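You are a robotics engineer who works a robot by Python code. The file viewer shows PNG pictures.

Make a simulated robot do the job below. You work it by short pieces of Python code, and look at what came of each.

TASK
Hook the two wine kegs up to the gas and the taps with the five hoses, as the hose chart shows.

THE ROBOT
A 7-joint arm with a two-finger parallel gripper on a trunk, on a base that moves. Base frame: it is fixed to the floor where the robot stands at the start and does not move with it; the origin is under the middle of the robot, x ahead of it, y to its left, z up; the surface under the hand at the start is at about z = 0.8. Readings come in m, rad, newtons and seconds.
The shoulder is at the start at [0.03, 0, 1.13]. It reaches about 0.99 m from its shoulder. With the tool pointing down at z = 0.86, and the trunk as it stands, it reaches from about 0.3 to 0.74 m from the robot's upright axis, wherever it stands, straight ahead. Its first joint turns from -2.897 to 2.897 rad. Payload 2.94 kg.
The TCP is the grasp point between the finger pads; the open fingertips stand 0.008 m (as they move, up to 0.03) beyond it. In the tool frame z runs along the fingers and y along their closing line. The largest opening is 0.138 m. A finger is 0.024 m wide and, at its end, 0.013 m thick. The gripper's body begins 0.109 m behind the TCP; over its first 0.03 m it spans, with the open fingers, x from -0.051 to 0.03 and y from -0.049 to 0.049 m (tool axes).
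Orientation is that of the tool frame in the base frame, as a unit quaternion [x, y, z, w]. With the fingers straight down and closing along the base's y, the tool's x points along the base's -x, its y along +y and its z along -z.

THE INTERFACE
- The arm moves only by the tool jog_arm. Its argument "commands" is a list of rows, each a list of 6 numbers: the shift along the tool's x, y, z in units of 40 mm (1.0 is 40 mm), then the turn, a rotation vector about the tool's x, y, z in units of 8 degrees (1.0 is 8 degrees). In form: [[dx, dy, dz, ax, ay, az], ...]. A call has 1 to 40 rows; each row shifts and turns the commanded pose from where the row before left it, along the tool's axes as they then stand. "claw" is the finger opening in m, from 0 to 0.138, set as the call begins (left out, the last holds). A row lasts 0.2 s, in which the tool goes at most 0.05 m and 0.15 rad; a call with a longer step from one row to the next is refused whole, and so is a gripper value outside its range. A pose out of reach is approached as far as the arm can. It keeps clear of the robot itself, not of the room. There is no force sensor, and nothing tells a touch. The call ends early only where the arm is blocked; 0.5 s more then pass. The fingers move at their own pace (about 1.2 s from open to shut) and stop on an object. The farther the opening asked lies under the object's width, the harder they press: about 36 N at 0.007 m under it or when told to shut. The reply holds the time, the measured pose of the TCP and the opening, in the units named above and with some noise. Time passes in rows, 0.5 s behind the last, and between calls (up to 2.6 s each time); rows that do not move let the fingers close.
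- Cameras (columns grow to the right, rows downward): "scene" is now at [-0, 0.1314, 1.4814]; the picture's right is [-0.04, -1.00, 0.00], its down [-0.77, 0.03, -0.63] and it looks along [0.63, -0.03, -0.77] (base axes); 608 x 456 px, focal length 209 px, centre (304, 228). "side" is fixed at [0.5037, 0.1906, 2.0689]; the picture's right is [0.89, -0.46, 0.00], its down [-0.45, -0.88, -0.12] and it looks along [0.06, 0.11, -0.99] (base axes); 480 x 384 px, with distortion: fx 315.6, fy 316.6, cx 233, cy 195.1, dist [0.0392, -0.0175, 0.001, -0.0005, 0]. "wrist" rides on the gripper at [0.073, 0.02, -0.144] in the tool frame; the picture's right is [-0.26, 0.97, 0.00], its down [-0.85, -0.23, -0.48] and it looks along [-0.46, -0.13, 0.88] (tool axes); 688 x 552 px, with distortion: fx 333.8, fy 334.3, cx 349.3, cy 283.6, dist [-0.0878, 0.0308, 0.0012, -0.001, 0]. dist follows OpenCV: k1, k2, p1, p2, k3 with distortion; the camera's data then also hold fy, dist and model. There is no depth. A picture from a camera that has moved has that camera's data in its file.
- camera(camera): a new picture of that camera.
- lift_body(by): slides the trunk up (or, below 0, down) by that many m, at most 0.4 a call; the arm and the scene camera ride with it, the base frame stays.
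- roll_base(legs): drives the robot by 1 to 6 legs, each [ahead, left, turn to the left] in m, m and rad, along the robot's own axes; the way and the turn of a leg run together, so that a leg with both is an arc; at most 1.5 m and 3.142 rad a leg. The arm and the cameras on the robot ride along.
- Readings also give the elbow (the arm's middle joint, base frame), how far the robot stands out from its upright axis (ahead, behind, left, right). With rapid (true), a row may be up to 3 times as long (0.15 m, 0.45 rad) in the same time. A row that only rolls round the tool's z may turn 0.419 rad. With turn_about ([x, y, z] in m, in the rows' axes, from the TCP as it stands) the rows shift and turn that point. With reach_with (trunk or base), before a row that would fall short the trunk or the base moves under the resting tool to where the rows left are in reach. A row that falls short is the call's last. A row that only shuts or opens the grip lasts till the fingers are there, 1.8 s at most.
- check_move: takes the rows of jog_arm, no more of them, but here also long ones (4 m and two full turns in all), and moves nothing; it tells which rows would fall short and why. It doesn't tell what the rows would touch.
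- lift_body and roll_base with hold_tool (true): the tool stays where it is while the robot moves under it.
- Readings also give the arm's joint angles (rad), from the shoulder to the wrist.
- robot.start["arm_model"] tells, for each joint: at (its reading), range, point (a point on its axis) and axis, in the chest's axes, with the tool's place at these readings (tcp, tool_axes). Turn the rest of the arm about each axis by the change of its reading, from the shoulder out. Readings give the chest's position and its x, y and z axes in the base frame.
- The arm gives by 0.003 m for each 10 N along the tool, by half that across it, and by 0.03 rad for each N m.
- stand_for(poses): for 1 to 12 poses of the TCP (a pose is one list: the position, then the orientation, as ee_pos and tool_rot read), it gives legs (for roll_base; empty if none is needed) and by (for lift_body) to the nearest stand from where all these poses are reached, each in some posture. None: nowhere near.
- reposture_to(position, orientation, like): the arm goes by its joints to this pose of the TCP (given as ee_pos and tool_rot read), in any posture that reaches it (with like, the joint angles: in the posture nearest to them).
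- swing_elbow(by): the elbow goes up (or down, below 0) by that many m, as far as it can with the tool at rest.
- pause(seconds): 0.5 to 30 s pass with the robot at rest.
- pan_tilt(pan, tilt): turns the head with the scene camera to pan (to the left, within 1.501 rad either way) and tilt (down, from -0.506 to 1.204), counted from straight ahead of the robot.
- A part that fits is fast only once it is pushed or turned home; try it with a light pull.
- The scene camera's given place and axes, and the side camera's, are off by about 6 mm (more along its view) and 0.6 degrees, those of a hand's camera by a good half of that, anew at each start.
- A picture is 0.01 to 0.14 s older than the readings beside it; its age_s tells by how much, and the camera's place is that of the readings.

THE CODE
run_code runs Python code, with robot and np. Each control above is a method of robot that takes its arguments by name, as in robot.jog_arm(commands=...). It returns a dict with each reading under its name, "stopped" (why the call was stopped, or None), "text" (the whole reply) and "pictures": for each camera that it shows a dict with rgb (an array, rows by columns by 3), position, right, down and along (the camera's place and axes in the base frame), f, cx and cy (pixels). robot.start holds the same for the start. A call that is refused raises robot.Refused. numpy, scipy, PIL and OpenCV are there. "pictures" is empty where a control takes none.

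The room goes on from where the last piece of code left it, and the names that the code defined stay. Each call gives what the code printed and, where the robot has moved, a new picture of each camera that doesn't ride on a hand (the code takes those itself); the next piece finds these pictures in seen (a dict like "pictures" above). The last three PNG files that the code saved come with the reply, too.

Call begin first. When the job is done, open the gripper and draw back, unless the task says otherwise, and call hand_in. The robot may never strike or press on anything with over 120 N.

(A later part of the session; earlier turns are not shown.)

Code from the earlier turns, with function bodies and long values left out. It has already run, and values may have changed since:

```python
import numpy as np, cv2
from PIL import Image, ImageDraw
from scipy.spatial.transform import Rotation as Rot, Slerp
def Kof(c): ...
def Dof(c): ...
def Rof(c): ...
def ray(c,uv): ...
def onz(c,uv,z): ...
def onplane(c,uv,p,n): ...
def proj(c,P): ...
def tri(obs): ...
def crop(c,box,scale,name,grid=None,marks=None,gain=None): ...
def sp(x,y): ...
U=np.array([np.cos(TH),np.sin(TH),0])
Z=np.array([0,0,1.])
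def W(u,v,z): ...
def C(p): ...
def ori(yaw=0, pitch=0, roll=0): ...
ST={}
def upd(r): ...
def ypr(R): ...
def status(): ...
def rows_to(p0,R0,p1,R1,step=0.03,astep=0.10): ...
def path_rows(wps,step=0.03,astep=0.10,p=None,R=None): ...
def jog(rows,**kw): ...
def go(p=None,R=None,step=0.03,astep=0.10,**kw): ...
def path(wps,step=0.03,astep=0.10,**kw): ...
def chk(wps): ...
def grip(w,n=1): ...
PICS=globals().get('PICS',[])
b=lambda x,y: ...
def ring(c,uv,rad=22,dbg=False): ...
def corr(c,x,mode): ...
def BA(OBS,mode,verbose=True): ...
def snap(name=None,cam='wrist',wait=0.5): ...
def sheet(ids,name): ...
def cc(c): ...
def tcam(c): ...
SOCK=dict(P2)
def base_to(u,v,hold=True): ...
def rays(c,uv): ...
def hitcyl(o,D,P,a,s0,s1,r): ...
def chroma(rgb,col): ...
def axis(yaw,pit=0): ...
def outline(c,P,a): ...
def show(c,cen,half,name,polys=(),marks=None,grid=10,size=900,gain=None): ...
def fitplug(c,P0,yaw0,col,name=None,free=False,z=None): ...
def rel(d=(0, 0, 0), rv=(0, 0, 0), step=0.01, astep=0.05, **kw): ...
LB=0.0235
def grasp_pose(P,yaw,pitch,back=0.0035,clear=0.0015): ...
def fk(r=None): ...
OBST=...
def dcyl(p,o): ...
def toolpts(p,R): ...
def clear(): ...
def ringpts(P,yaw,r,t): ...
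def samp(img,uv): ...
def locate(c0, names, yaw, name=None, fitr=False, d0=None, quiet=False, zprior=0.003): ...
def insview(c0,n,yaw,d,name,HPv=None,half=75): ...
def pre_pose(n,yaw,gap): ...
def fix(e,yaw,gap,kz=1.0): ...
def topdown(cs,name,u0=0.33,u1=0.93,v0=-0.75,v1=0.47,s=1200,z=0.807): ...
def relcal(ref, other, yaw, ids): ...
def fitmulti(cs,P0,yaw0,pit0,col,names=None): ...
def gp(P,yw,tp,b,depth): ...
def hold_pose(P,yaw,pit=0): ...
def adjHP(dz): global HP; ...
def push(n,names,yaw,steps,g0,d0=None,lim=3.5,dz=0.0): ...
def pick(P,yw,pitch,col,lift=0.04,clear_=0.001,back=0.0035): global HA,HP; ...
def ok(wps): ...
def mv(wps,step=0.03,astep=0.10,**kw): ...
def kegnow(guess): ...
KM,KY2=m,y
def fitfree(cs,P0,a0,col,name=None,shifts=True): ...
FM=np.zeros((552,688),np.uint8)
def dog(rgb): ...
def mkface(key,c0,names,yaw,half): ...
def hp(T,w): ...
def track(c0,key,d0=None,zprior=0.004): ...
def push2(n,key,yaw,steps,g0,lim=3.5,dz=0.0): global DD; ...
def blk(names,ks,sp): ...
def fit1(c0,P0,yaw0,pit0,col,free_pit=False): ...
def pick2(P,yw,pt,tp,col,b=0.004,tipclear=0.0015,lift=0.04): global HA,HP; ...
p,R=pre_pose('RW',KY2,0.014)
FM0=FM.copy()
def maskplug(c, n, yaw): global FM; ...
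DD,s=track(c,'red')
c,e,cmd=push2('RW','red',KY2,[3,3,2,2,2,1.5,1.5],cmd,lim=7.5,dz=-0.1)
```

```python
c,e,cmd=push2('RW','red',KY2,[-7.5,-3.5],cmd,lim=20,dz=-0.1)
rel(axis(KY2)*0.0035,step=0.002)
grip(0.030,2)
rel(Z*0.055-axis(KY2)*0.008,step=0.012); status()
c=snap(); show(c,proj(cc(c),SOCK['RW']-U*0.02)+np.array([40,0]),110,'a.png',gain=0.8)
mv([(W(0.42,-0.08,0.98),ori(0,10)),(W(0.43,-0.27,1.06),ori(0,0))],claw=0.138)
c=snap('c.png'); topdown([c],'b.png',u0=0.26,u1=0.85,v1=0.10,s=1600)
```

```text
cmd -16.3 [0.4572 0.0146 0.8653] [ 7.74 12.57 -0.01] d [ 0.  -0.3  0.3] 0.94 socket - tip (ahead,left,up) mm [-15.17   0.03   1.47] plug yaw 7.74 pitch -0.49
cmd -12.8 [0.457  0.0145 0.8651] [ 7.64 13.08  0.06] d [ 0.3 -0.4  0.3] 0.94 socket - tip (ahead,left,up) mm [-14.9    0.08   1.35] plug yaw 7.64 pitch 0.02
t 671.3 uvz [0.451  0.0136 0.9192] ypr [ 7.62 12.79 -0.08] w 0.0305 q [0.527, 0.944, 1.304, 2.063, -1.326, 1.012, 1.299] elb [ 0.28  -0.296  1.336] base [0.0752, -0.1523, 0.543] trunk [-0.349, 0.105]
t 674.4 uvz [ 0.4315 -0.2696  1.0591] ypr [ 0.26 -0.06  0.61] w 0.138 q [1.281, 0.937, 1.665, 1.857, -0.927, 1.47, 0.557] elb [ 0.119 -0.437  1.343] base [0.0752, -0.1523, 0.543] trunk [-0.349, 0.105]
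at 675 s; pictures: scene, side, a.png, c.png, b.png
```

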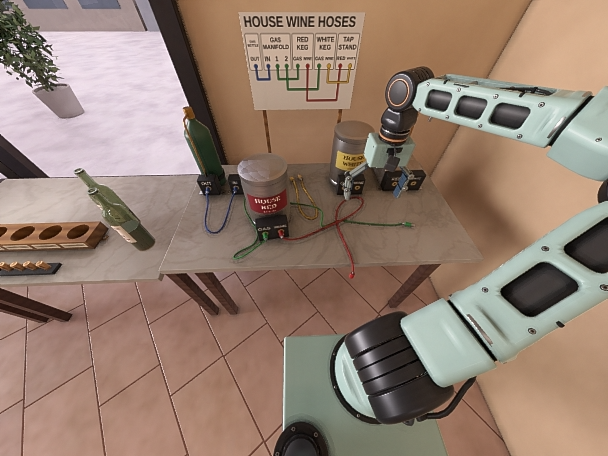

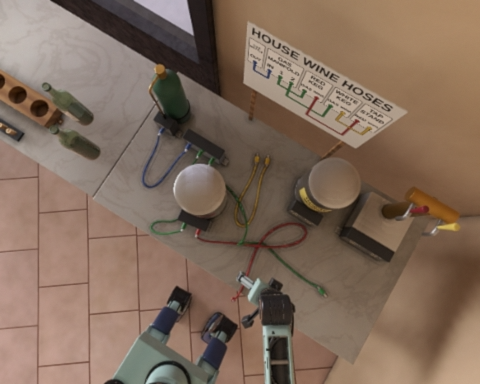

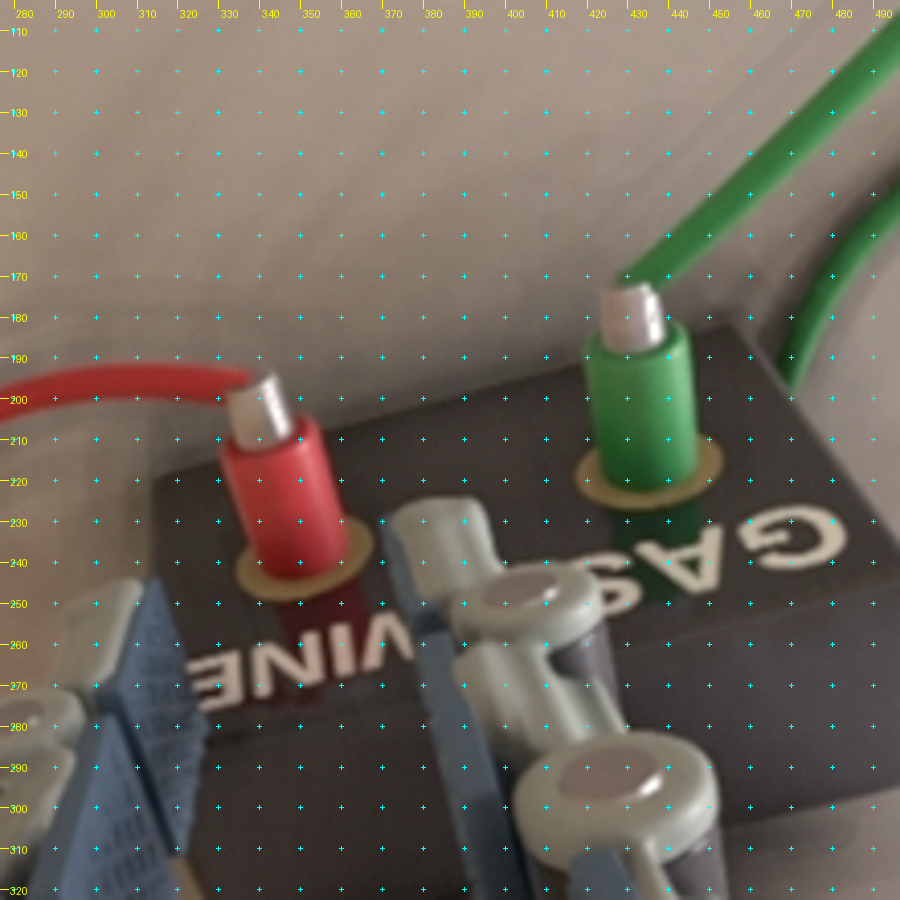

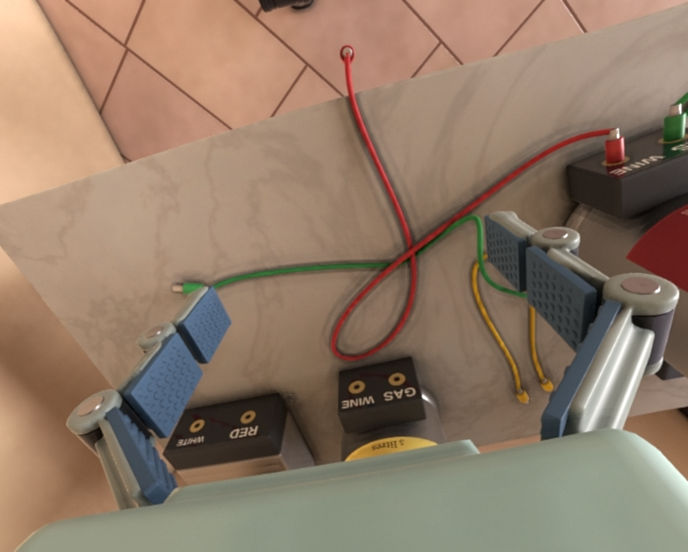

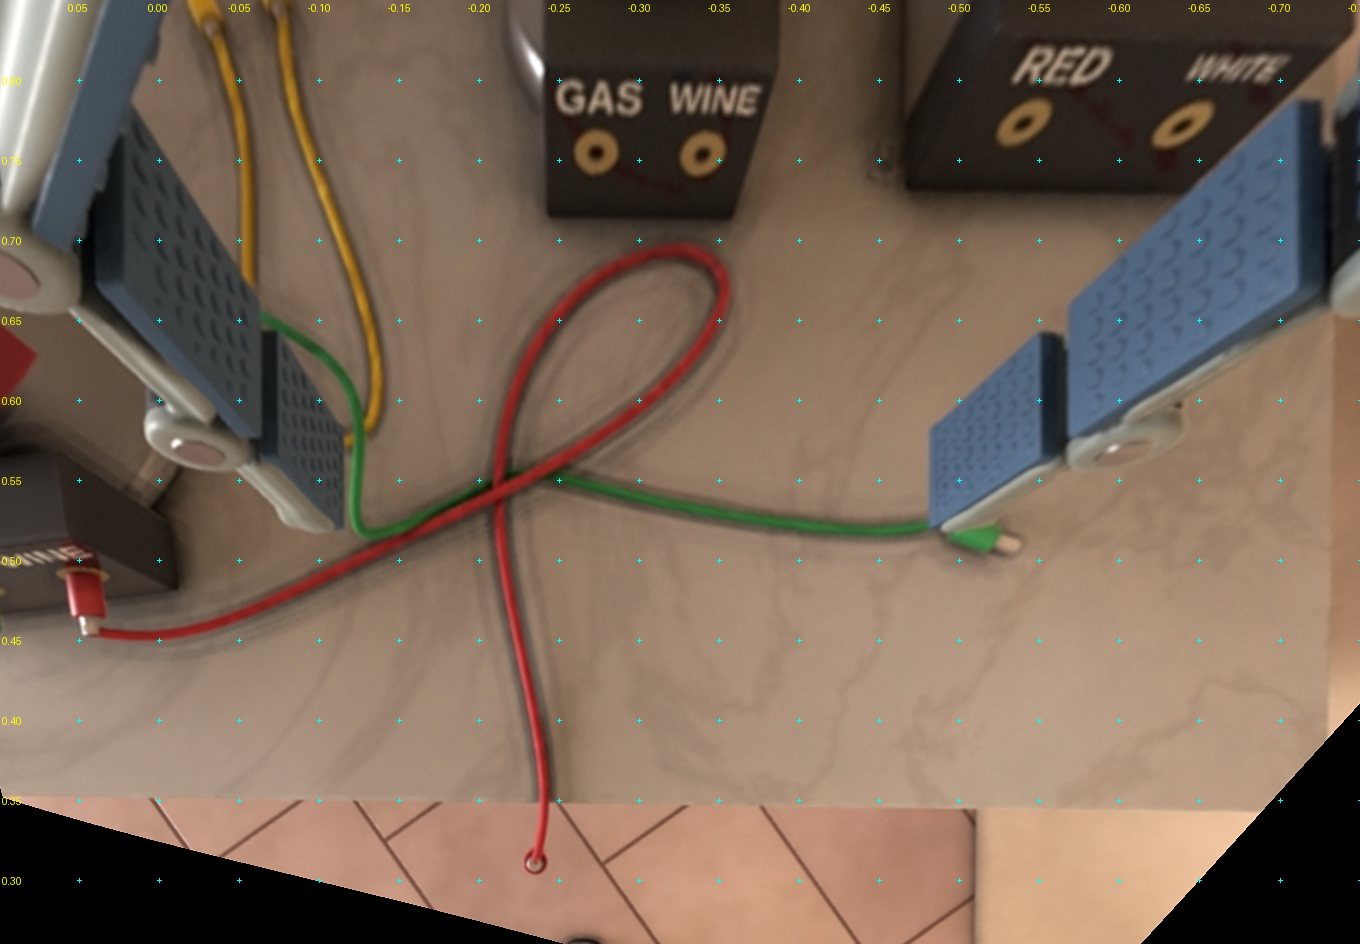

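```python
status()
```

```text
t 674.9 uvz [ 0.4311 -0.2694  1.059 ] ypr [ 0.15 -0.02  0.36] w 0.138 q [1.279, 0.934, 1.663, 1.859, -0.929, 1.47, 0.562] elb [ 0.119 -0.433  1.348] base [0.0752, -0.1523, 0.543] trunk [-0.349, 0.105]
at 675 s; pictures: none, as the robot has not moved
```

```python
print(OBST)
c=snap('w.png')
r=robot.camera(camera='side'); Image.fromarray(r['pictures']['side']['rgb']).resize((960,768),Image.LANCZOS).save('s.png')
r=robot.camera(camera='scene'); Image.fromarray(r['pictures']['scene']['rgb']).resize((1216,912),Image.LANCZOS).save('sc.png')
```

```text
{'redkeg': [np.float64(0.5972287163148899), np.float64(0.06475540296253654), 0.088, 1.07], 'whitekeg': [0.84, -0.301, 0.088, 1.07], 'gas': [0.84, 0.353, 0.056, 1.165], 'tapR': [0.85, -0.51, 0.04, 1.23], 'tapW': [0.85, -0.6, 0.04, 1.23], 'bottle': [0.515, 0.565, 0.04, 1.12], 'pipe': [0.773, 0.353, 0.005, 1.14]}
at 675 s; pictures: scene, side, w.png, s.png, sc.png
```

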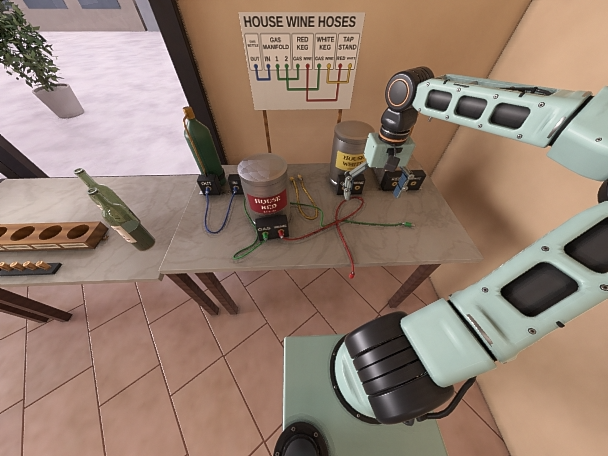

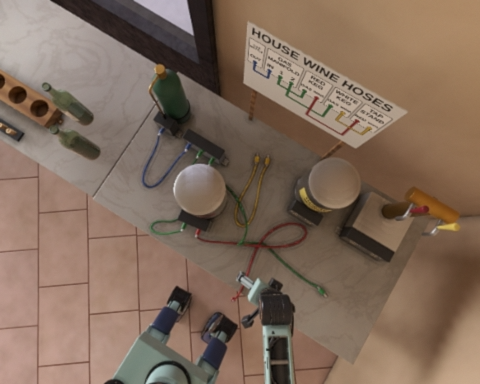

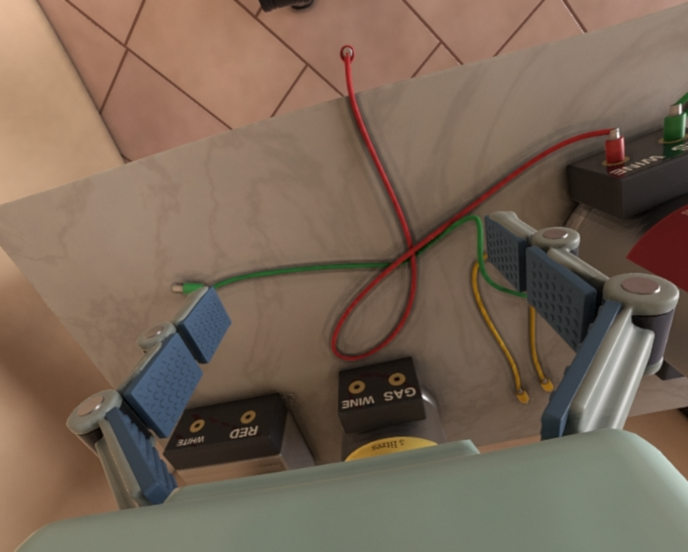

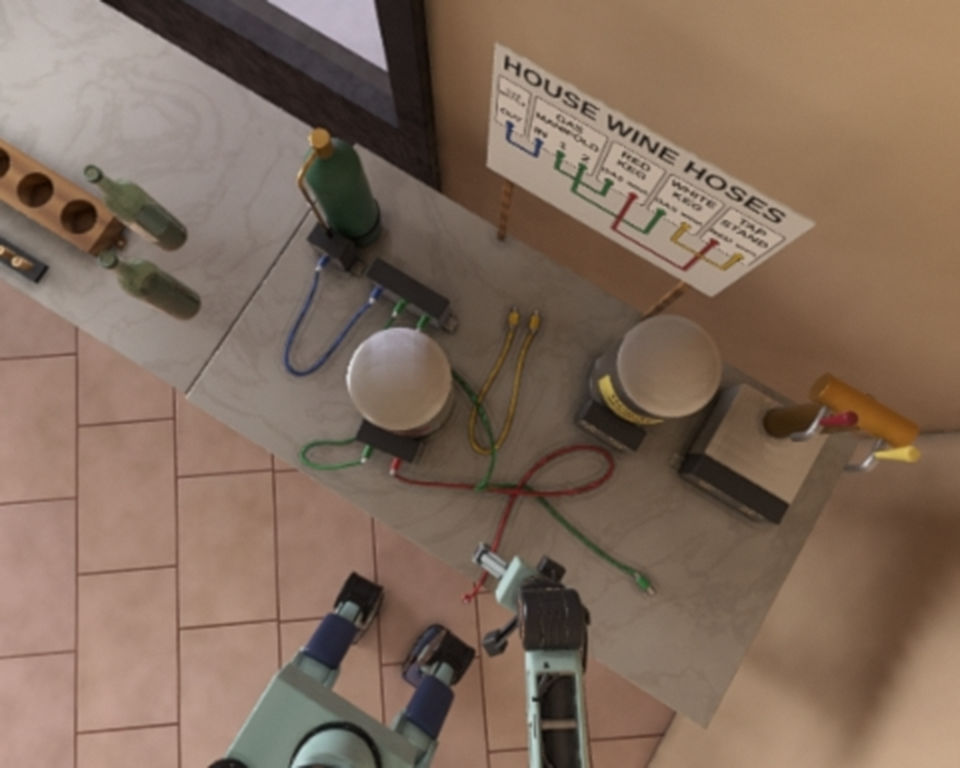

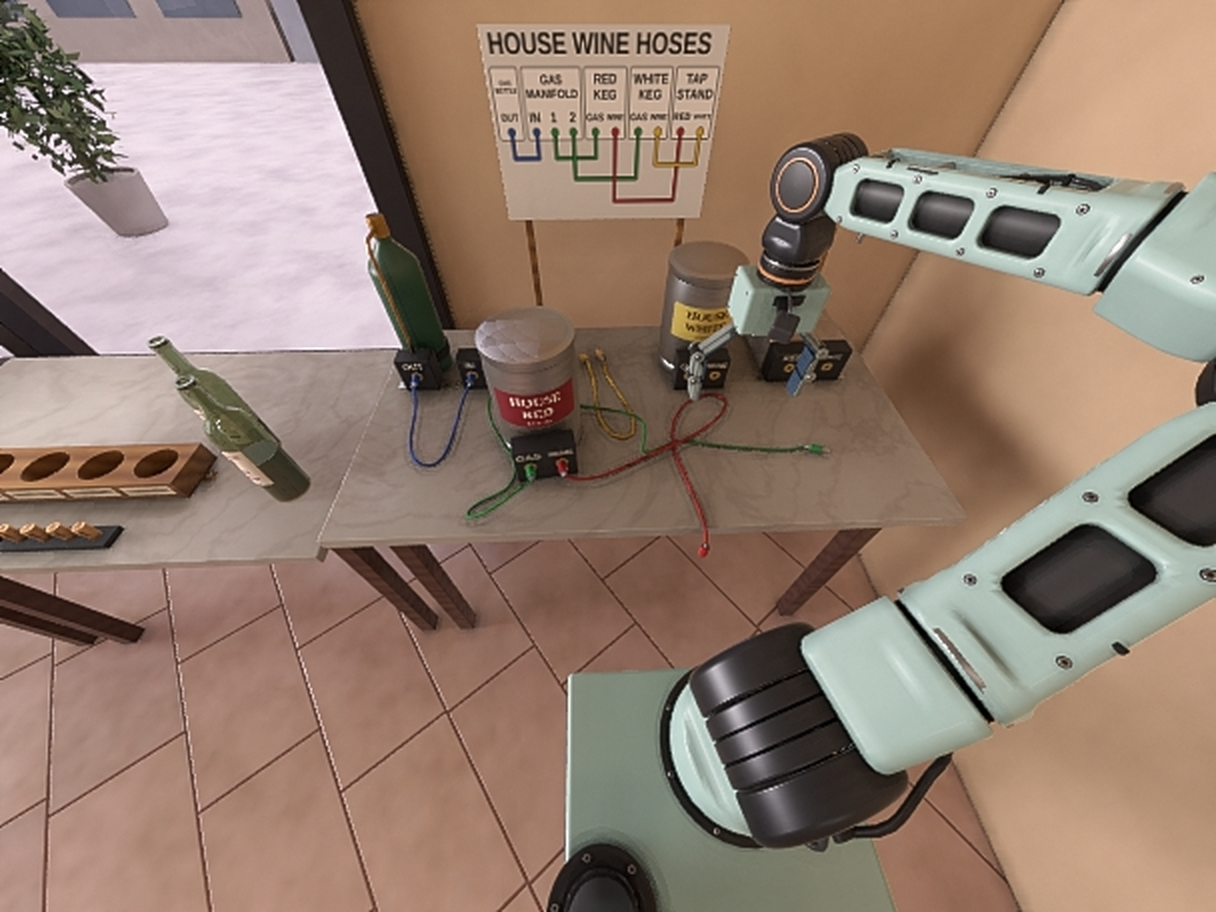

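```python
cw=PICS[-1]
sc=robot.camera(camera='scene')['pictures']['scene']; sd=robot.camera(camera='side')['pictures']['side']
Pr=tri([(cc(cw),(347,52)),(sc,(352,274.5))]); print(Pr)
Pr=Pr[0] if isinstance(Pr,tuple) else Pr
print(C(Pr))
print(ST['r']['stands out'])
for yw in (-100,-120,-140):
    R=ori(yw,-77); p=Pr-R@np.array([-0.005,0,0.0175])
    q=Rot.from_matrix(R).as_quat() if 'Rot' in globals() else None
    from scipy.spatial.transform import Rotation as _R
    q=_R.from_matrix(R).as_quat()
    print(yw,robot.stand_for(poses=[list(p)+list(q),list(p-R[:,2]*0.1)+list(q)])['text'])
    print(chk([(W(0.28,-0.33,1.0),ori(yw,-30)),(p-R[:,2]*0.1+Z*0.05,R),(p-R[:,2]*0.1,R),(p,R)]))
```

```text
(array([ 0.3855, -0.0315,  0.8007]), [array([3.4, 0.9]), array([1. , 0.4])])
[ 0.3106 -0.2305  0.8007]
[0.505, 0.283, 0.283, 0.343]
-100 legs: []
by: 0.0
every row is in reach
None
-120 legs: []
by: 0.0
every row is in reach
None
-140 legs: []
by: 0.0
every row is in reach
None
at 675 s; pictures: scene, side
```

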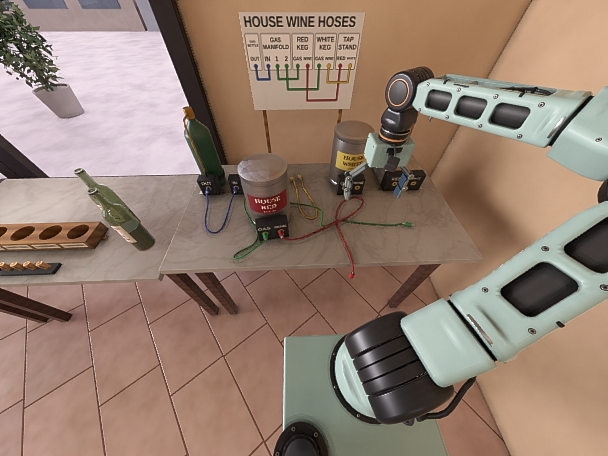

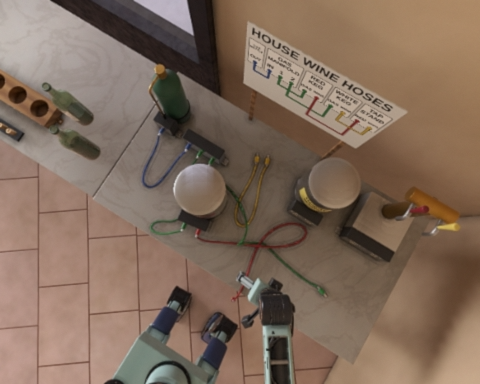

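```python
Pr=W(0.311,-0.2305,0.78)
base_to(-0.10,-0.169)
mv([(W(0.30,-0.33,1.02),ori(-60,-25))],claw=0.04)
Rr=ori(-120,-77)
mv([(Pr-Rr[:,2]*0.12+Z*0.08,Rr)])
c1=snap('w.png'); print(fk().round(3) if False else [C(x) for x in fk()])
```

```text
t 677.7 uvz [ 0.4328 -0.269   1.0593] ypr [ 0.15 -0.13  0.39] w 0.138 q [1.023, 0.986, 1.515, 1.552, -0.979, 1.532, 0.483] elb [ 0.108 -0.41   1.323] base [0.0012, -0.1974, 0.541] trunk [-0.348, 0.106]
base uv [-0.1033 -0.1682  0.    ] [0.589, 0.283, 0.283, 0.316]
t 680.6 uvz [ 0.3002 -0.3313  1.0183] ypr [-59.85 -24.97  -0.14] w 0.0395 q [1.381, 0.979, 1.384, 1.684, -0.583, 1.522, 1.157] elb [ 0.012 -0.46   1.322] base [0.0011, -0.1974, 0.541] trunk [-0.348, 0.106]
t 683.9 uvz [ 0.254  -0.3332  0.8883] ypr [-120.26  -77.37    0.28] w 0.0395 q [1.983, 1.599, 1.112, 1.89, -0.204, 1.056, 1.203] elb [-0.195 -0.508  1.098] base [0.0011, -0.1974, 0.541] trunk [-0.348, 0.106]
[array([-0.1506, -0.1039,  0.9829]), array([-0.1506, -0.1039,  1.1229]), array([-0.2404, -0.1639,  1.12  ]), array([-0.4325, -0.3292,  1.0984]), array([-0.3707, -0.4143,  1.0468]), array([-0.1937, -0.5399,  0.9491]), array([-0.1334, -0.5081,  0.9335]), array([ 0.0408, -0.4162,  0.8886])]
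at 684 s; pictures: scene, side, w.png
```

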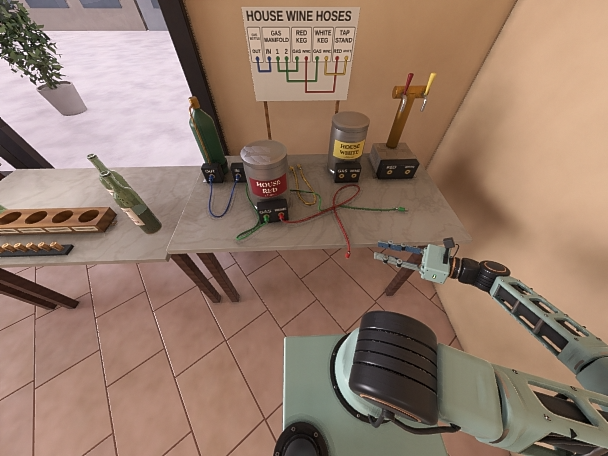

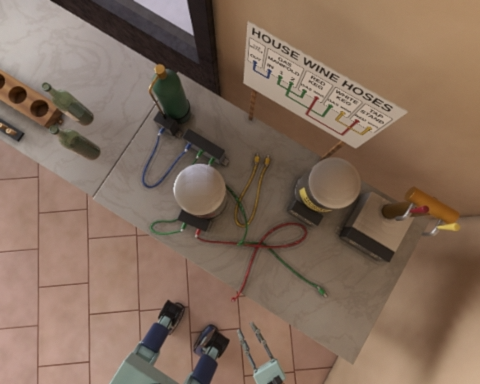

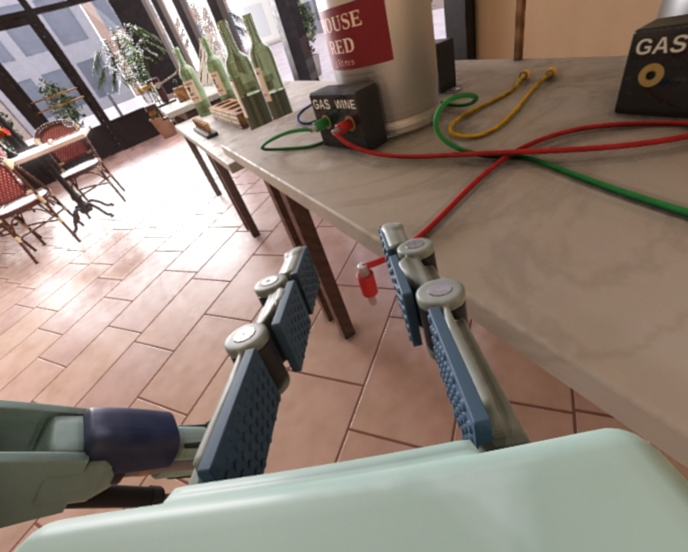

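```python
R2=ori(-150,-72)
mv([(Pr-R2[:,2]*0.085+Z*0.02,R2)]); c2=snap('w2.png')
Rr=ori(-115,-77)
mv([(Pr-Rr[:,2]*0.075+Z*0.005,Rr)]); c3=snap('w3.png')
for c in (c1,c2,c3): print(proj(cc(c),Pr))
```

```text
t 685.9 uvz [ 0.2389 -0.2699  0.8258] ypr [-149.9   -71.99    0.1 ] w 0.0395 q [2.285, 1.649, 0.826, 2.384, -0.293, 0.269, 1.126] elb [-0.293 -0.453  1.071] base [0.001, -0.1974, 0.541] trunk [-0.351, 0.103]
t 688.2 uvz [ 0.2804 -0.2967  0.8026] ypr [-115.2   -77.23    0.06] w 0.0395 q [1.796, 1.726, 0.993, 1.735, -0.236, 1.04, 1.08] elb [-0.13  -0.514  1.048] base [0.0011, -0.1974, 0.541] trunk [-0.351, 0.103]
[365.6827 282.9473]
[355.8648 240.6834]
[348.8353 234.6772]
at 689 s; pictures: scene, side, w2.png, w3.png
```

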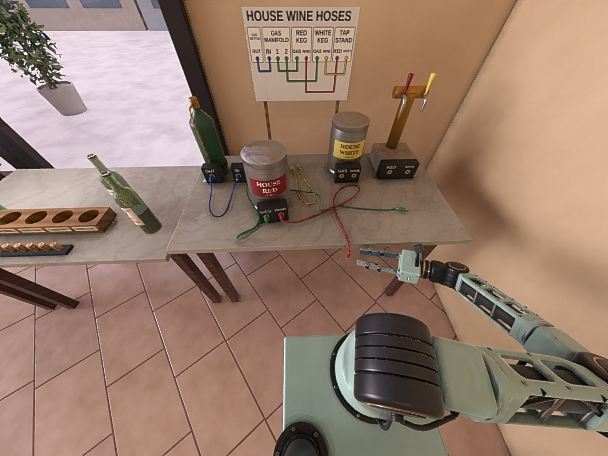

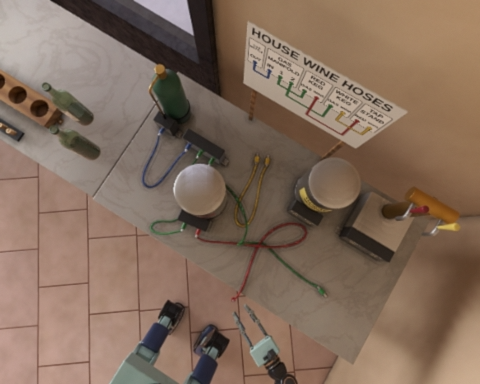

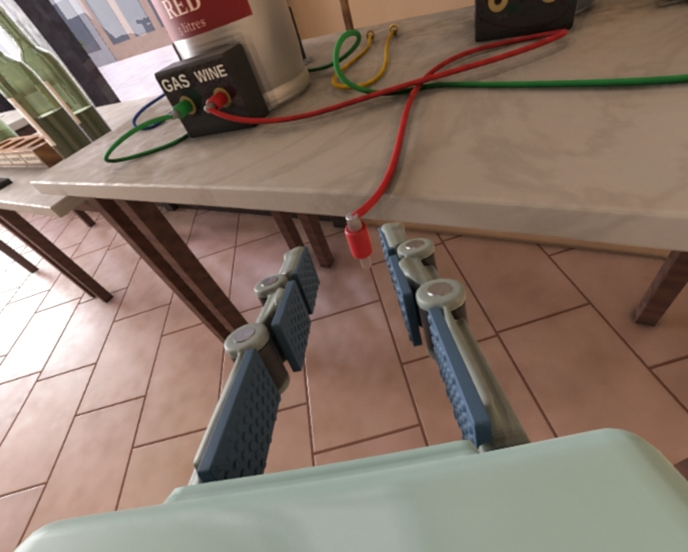

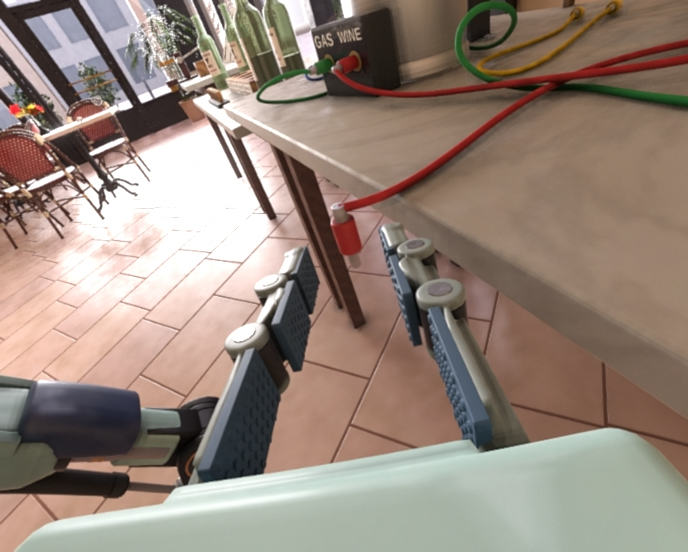

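```python
P0=tri([(cc(c1),(367,286)),(cc(c2),(358,242)),(cc(c3),(346,236))]); print(P0); P0=P0[0]
Pr,ar=fitfree([c1,c2,c3],P0,-Z,'r','a.png')
```

```text
(array([ 0.3856, -0.0366,  0.7819]), [array([-1.6, -0.8]), array([0.8, 0. ]), array([1.4, 0.8])])
plug [ 0.3083 -0.235   0.7844] axis [-0.0035  0.0081 -1.    ] loss 105.2 off [[1.7, -0.7], [-0.1, -0.1], [-1.1, 0.3]]
at 689 s; pictures: a.png
```

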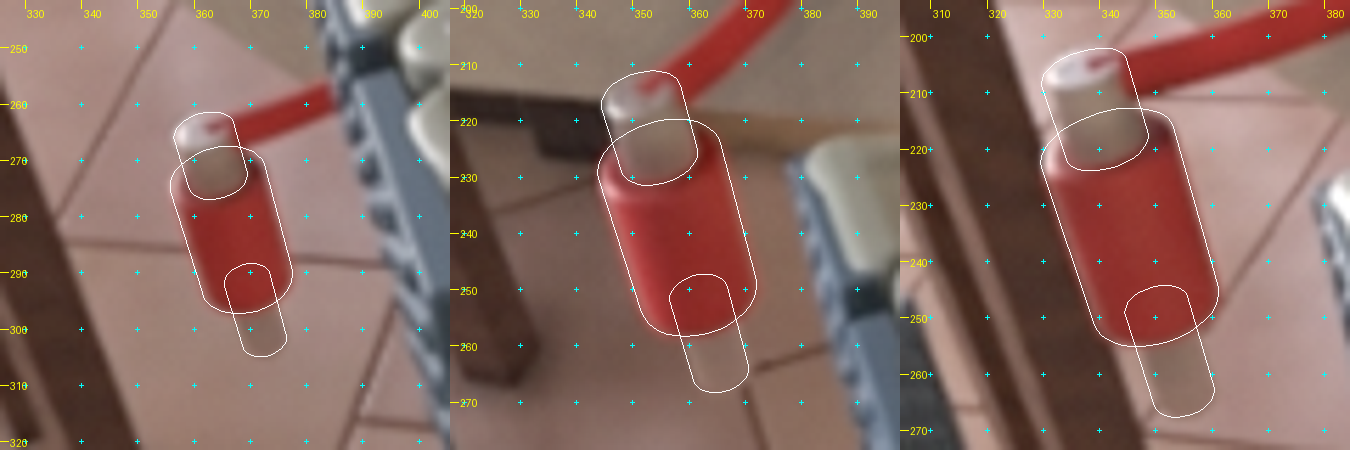

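```python
Rg=ori(-135,-76); HP0=np.array([-0.004,0,0.0185])
pg=Pr-Rg@HP0
mv([(pg-Rg[:,2]*0.035,Rg)],claw=0.028,step=0.02); c4=snap()
Pr,ar=fitfree([c1,c2,c3,c4],Pr,-Z,'r')
pg=Pr-Rg@HP0
go(pg,Rg,step=0.008); c5=snap('w.png'); status()
Pr,ar=fitfree([c2,c3,c4,c5],Pr,-Z,'r','a.png'); print('in tool',c5['R'].T@(Pr-c5['p']))
```

```text
t 689.9 uvz [ 0.274  -0.2707  0.8012] ypr [-135.18  -76.26    0.21] w 0.0275 q [2.047, 1.737, 0.89, 2.082, -0.223, 0.585, 1.056] elb [-0.215 -0.493  1.042] base [0.0011, -0.1974, 0.541] trunk [-0.351, 0.103]
plug [ 0.3091 -0.2348  0.7842] axis [-0.0056 -0.0012 -1.    ] loss 134.0 off [[1.3, -0.4], [-0.4, 0.7], [-1.9, 0.7], [0.6, -1.2]]
t 692.2 uvz [ 0.2961 -0.2465  0.7926] ypr [-134.82  -76.05   -0.21] w 0.0275 q [1.972, 1.773, 0.885, 2.082, -0.22, 0.503, 1.059] elb [-0.19  -0.496  1.029] base [0.0011, -0.1974, 0.541] trunk [-0.343, 0.111]
plug [ 0.3092 -0.2344  0.7845] axis [-0.0171 -0.0147 -0.9997] loss 162.9 off [[0.1, 1.0], [-1.4, 1.6], [1.3, -0.6], [-1.0, -1.4]]
in tool [-0.0036  0.0008  0.0192]
at 692 s; pictures: scene, side, w.png, a.png
```

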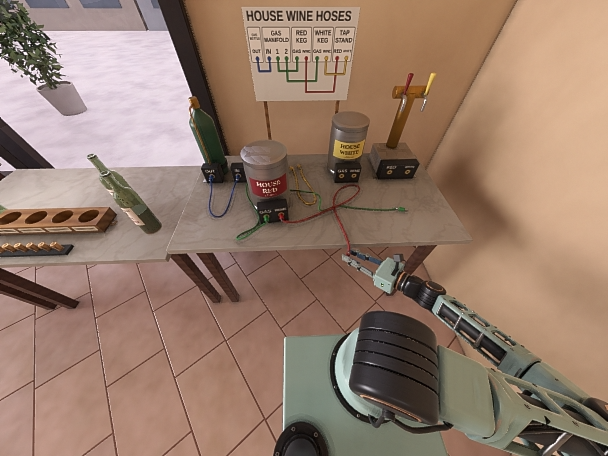

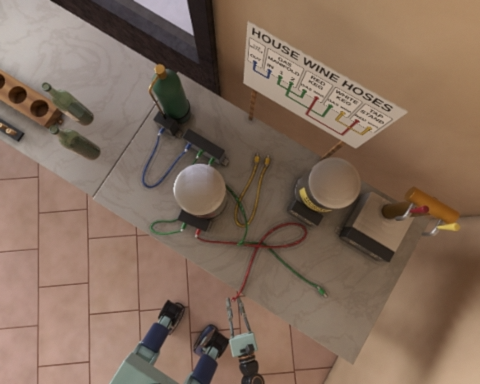

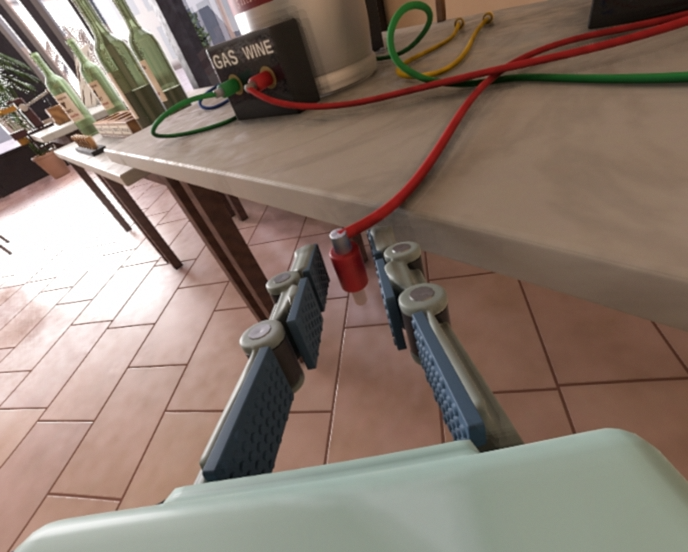

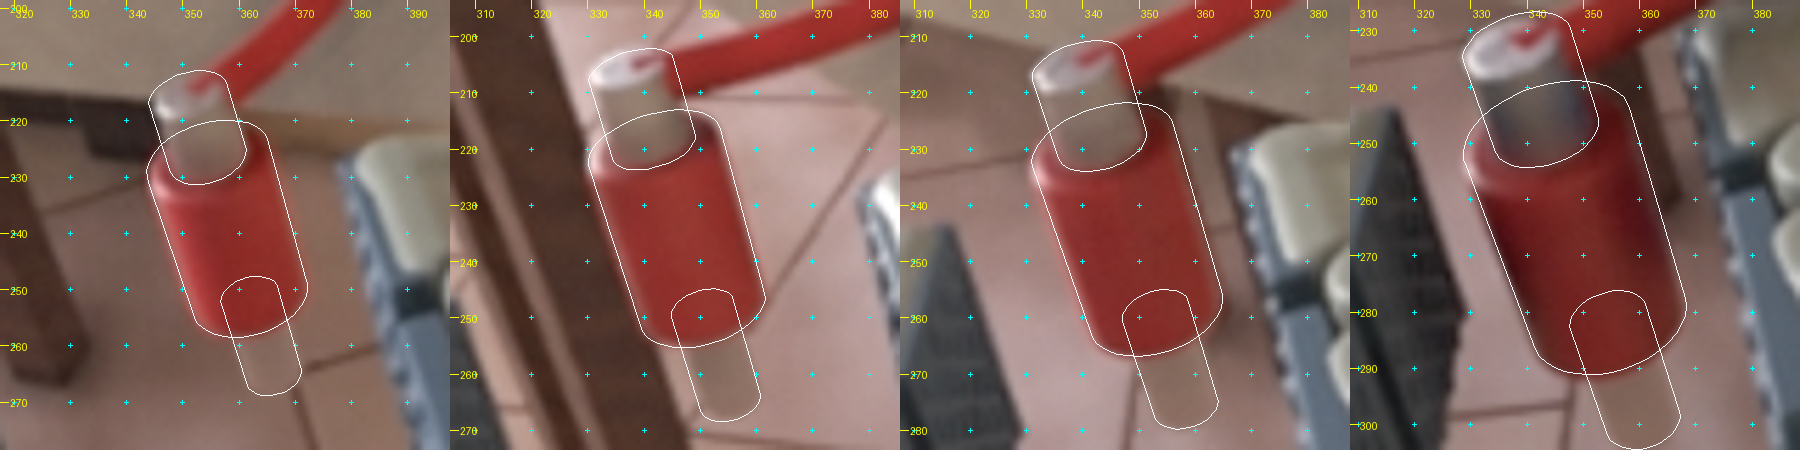

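```python
HP=c5['R'].T@(Pr-c5['p']); HP[1]=0.0003; HA=c5['R'].T@(-Z); HA[1]=0; HA/=np.linalg.norm(HA)
grip(0.0,2); ch=snap(); status()
show(ch,(345,270),65,'a.png',outline(tcam(ch),HP,HA),gain=0.8)
rel(Z*0.09,step=0.015); ch=snap('w.png'); status(); print(HP,HA)
show(ch,(345,270),65,'b.png',outline(tcam(ch),HP,HA),gain=0.8)
```

```text
t 693.6 uvz [ 0.2961 -0.2465  0.7926] ypr [-134.82  -76.05   -0.21] w 0.0158 q [1.972, 1.773, 0.885, 2.082, -0.22, 0.503, 1.059] elb [-0.19  -0.496  1.029] base [0.0011, -0.1974, 0.541] trunk [-0.343, 0.111]
t 695.7 uvz [ 0.2956 -0.2467  0.8821] ypr [-134.78  -75.98   -0.27] w 0.0158 q [1.993, 1.59, 1.019, 2.251, -0.11, 0.463, 1.152] elb [-0.2   -0.506  1.099] base [0.0011, -0.1974, 0.541] trunk [-0.343, 0.111]
[-0.0036  0.0003  0.0192] [-0.9705  0.      0.2411]
at 696 s; pictures: scene, side, a.png, w.png, b.png
```

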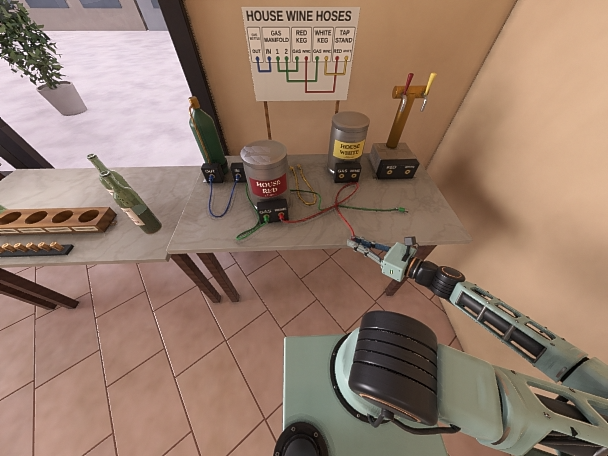

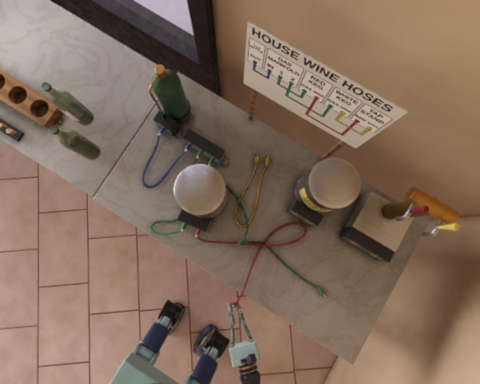

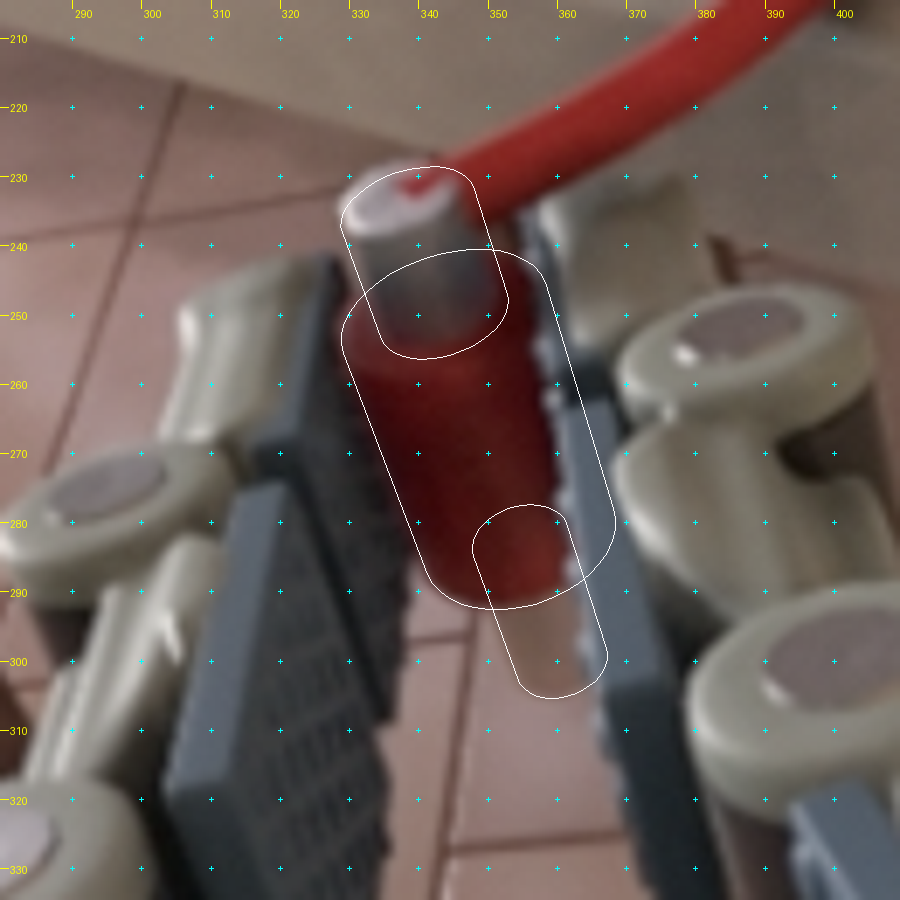

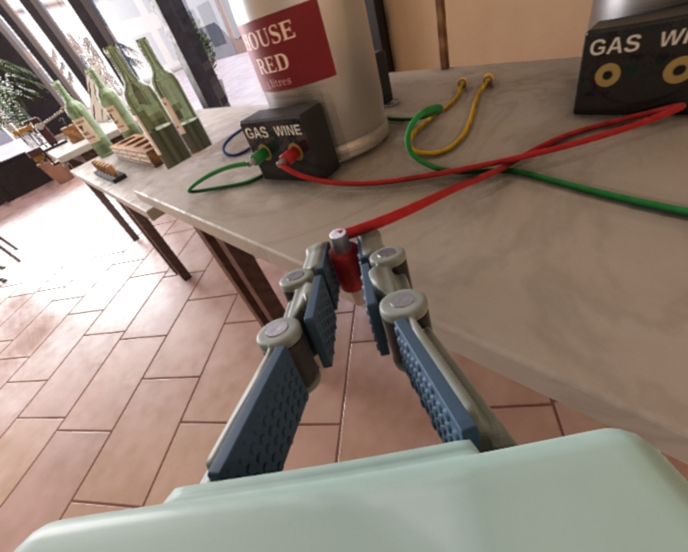

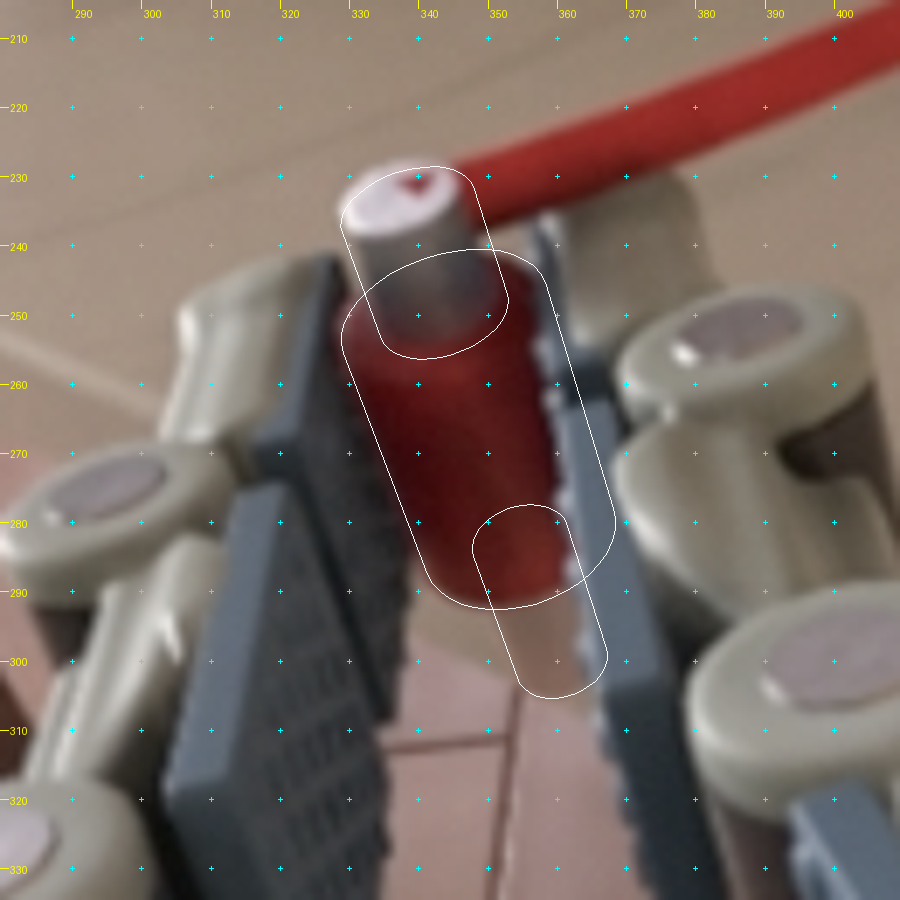

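```python
mv([(W(0.36,-0.25,0.98),ori(-125,-50)),(W(0.44,-0.27,1.10),ori(-100,-15))],step=0.02)
c=snap('w.png')
def big():
    r=robot.camera(camera='scene'); s=r['pictures']['scene']; q=proj(s,W(0.58,-0.22,0.85)); 
    Image.fromarray(s['rgb']).crop((int(q[0])-150,int(q[1])-120,int(q[0])+150,int(q[1])+105)).resize((1200,900),Image.LANCZOS).save('sc.png')
    r=robot.camera(camera='side'); Image.fromarray(r['pictures']['side']['rgb']).crop((130,110,430,350)).resize((1200,960),Image.LANCZOS).save('s.png')
big()
```

```text
t 699.0 uvz [ 0.4395 -0.2671  1.1003] ypr [-100.29  -14.95    0.12] w 0.0158 q [0.969, 0.646, 1.031, 1.445, -0.295, 1.304, 1.761] elb [ 0.079 -0.343  1.405] base [0.0011, -0.1974, 0.541] trunk [-0.351, 0.103]
at 699 s; pictures: scene, side, w.png, sc.png, s.png
```

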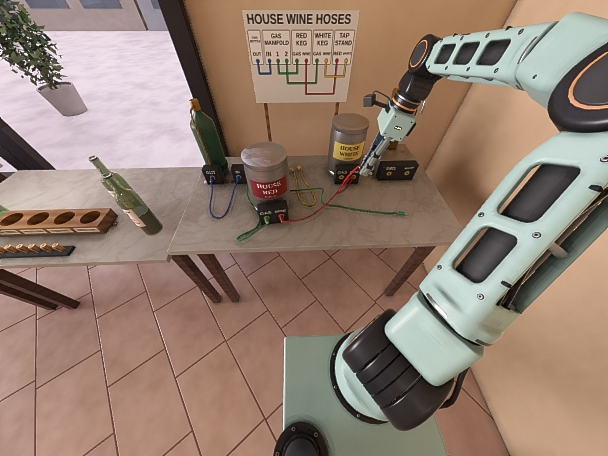

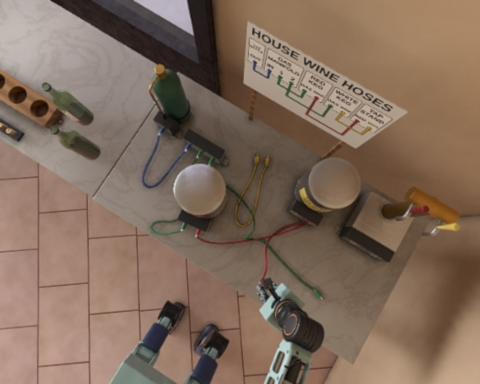

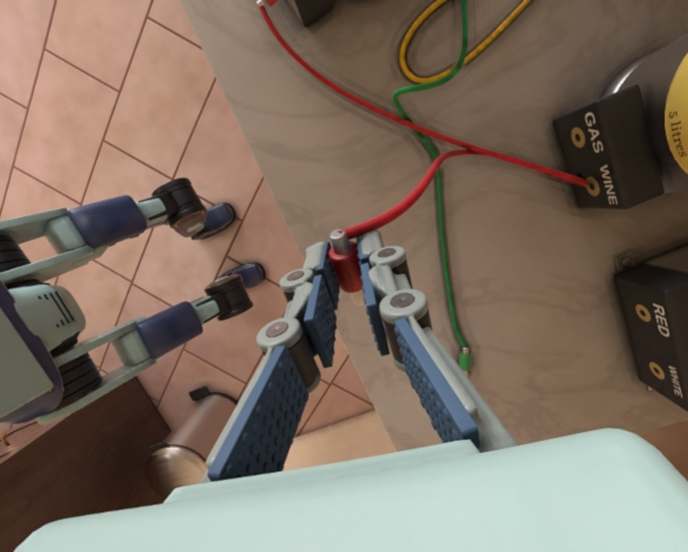

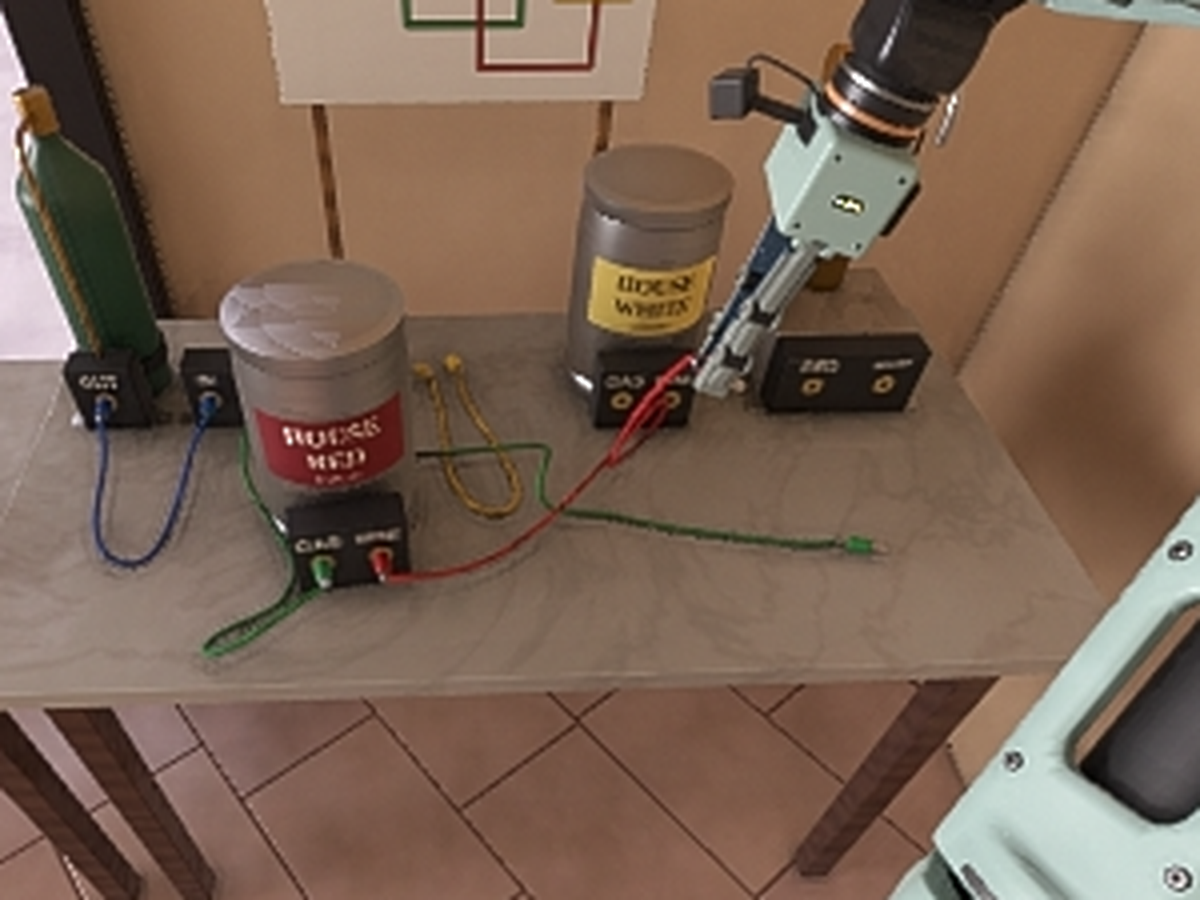

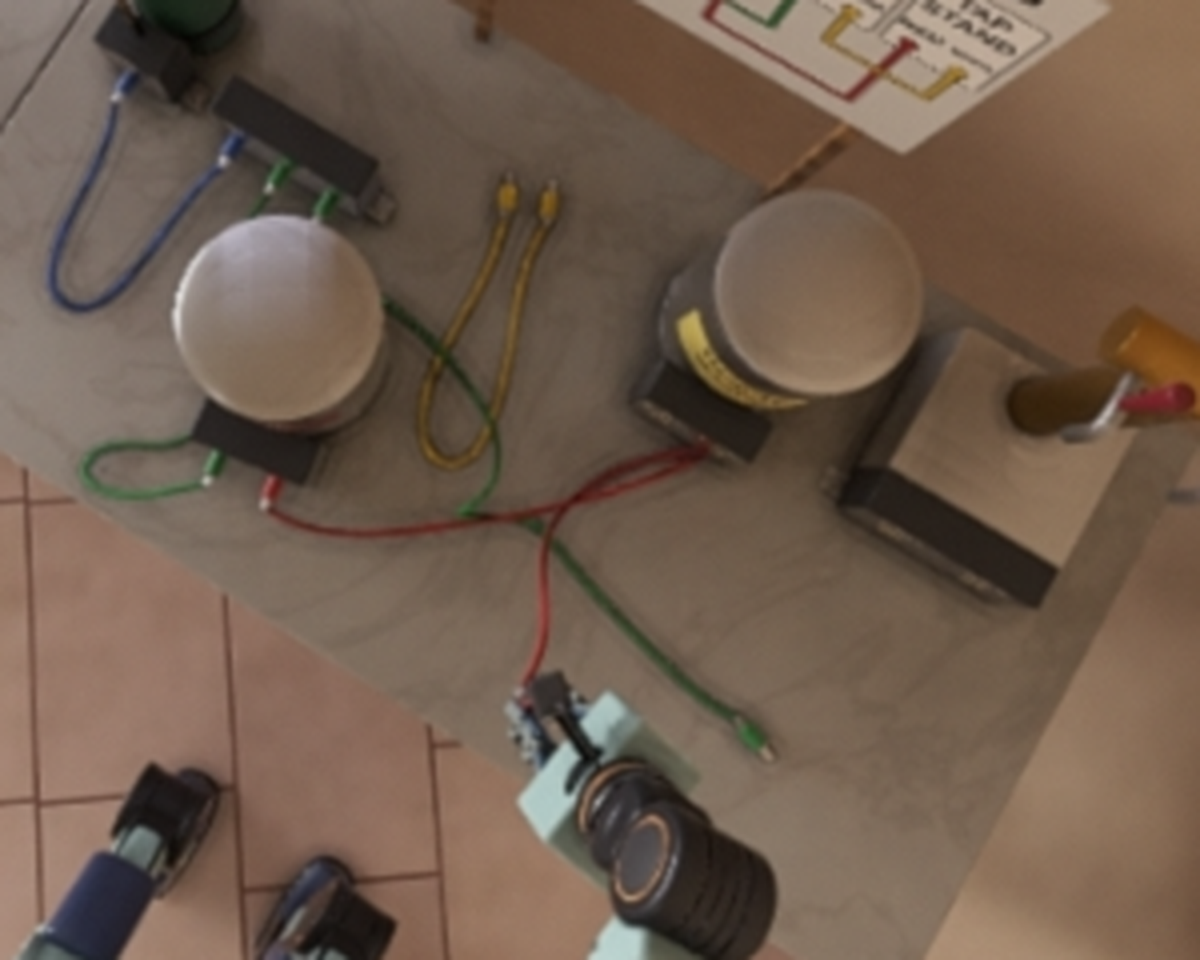

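```python
mv([(W(0.46,-0.30,1.22),ori(-90,-5))],step=0.015)
c=snap('w.png',wait=1.0); big()
```

```text
t 701.7 uvz [ 0.4605 -0.2995  1.22  ] ypr [-89.59  -4.71  -0.24] w 0.0158 q [0.728, 0.677, 0.991, 0.942, -0.48, 1.756, 1.595] elb [ 0.123 -0.31   1.397] base [0.0011, -0.1974, 0.541] trunk [-0.351, 0.103]
at 703 s; pictures: scene, side, w.png, sc.png, s.png
```

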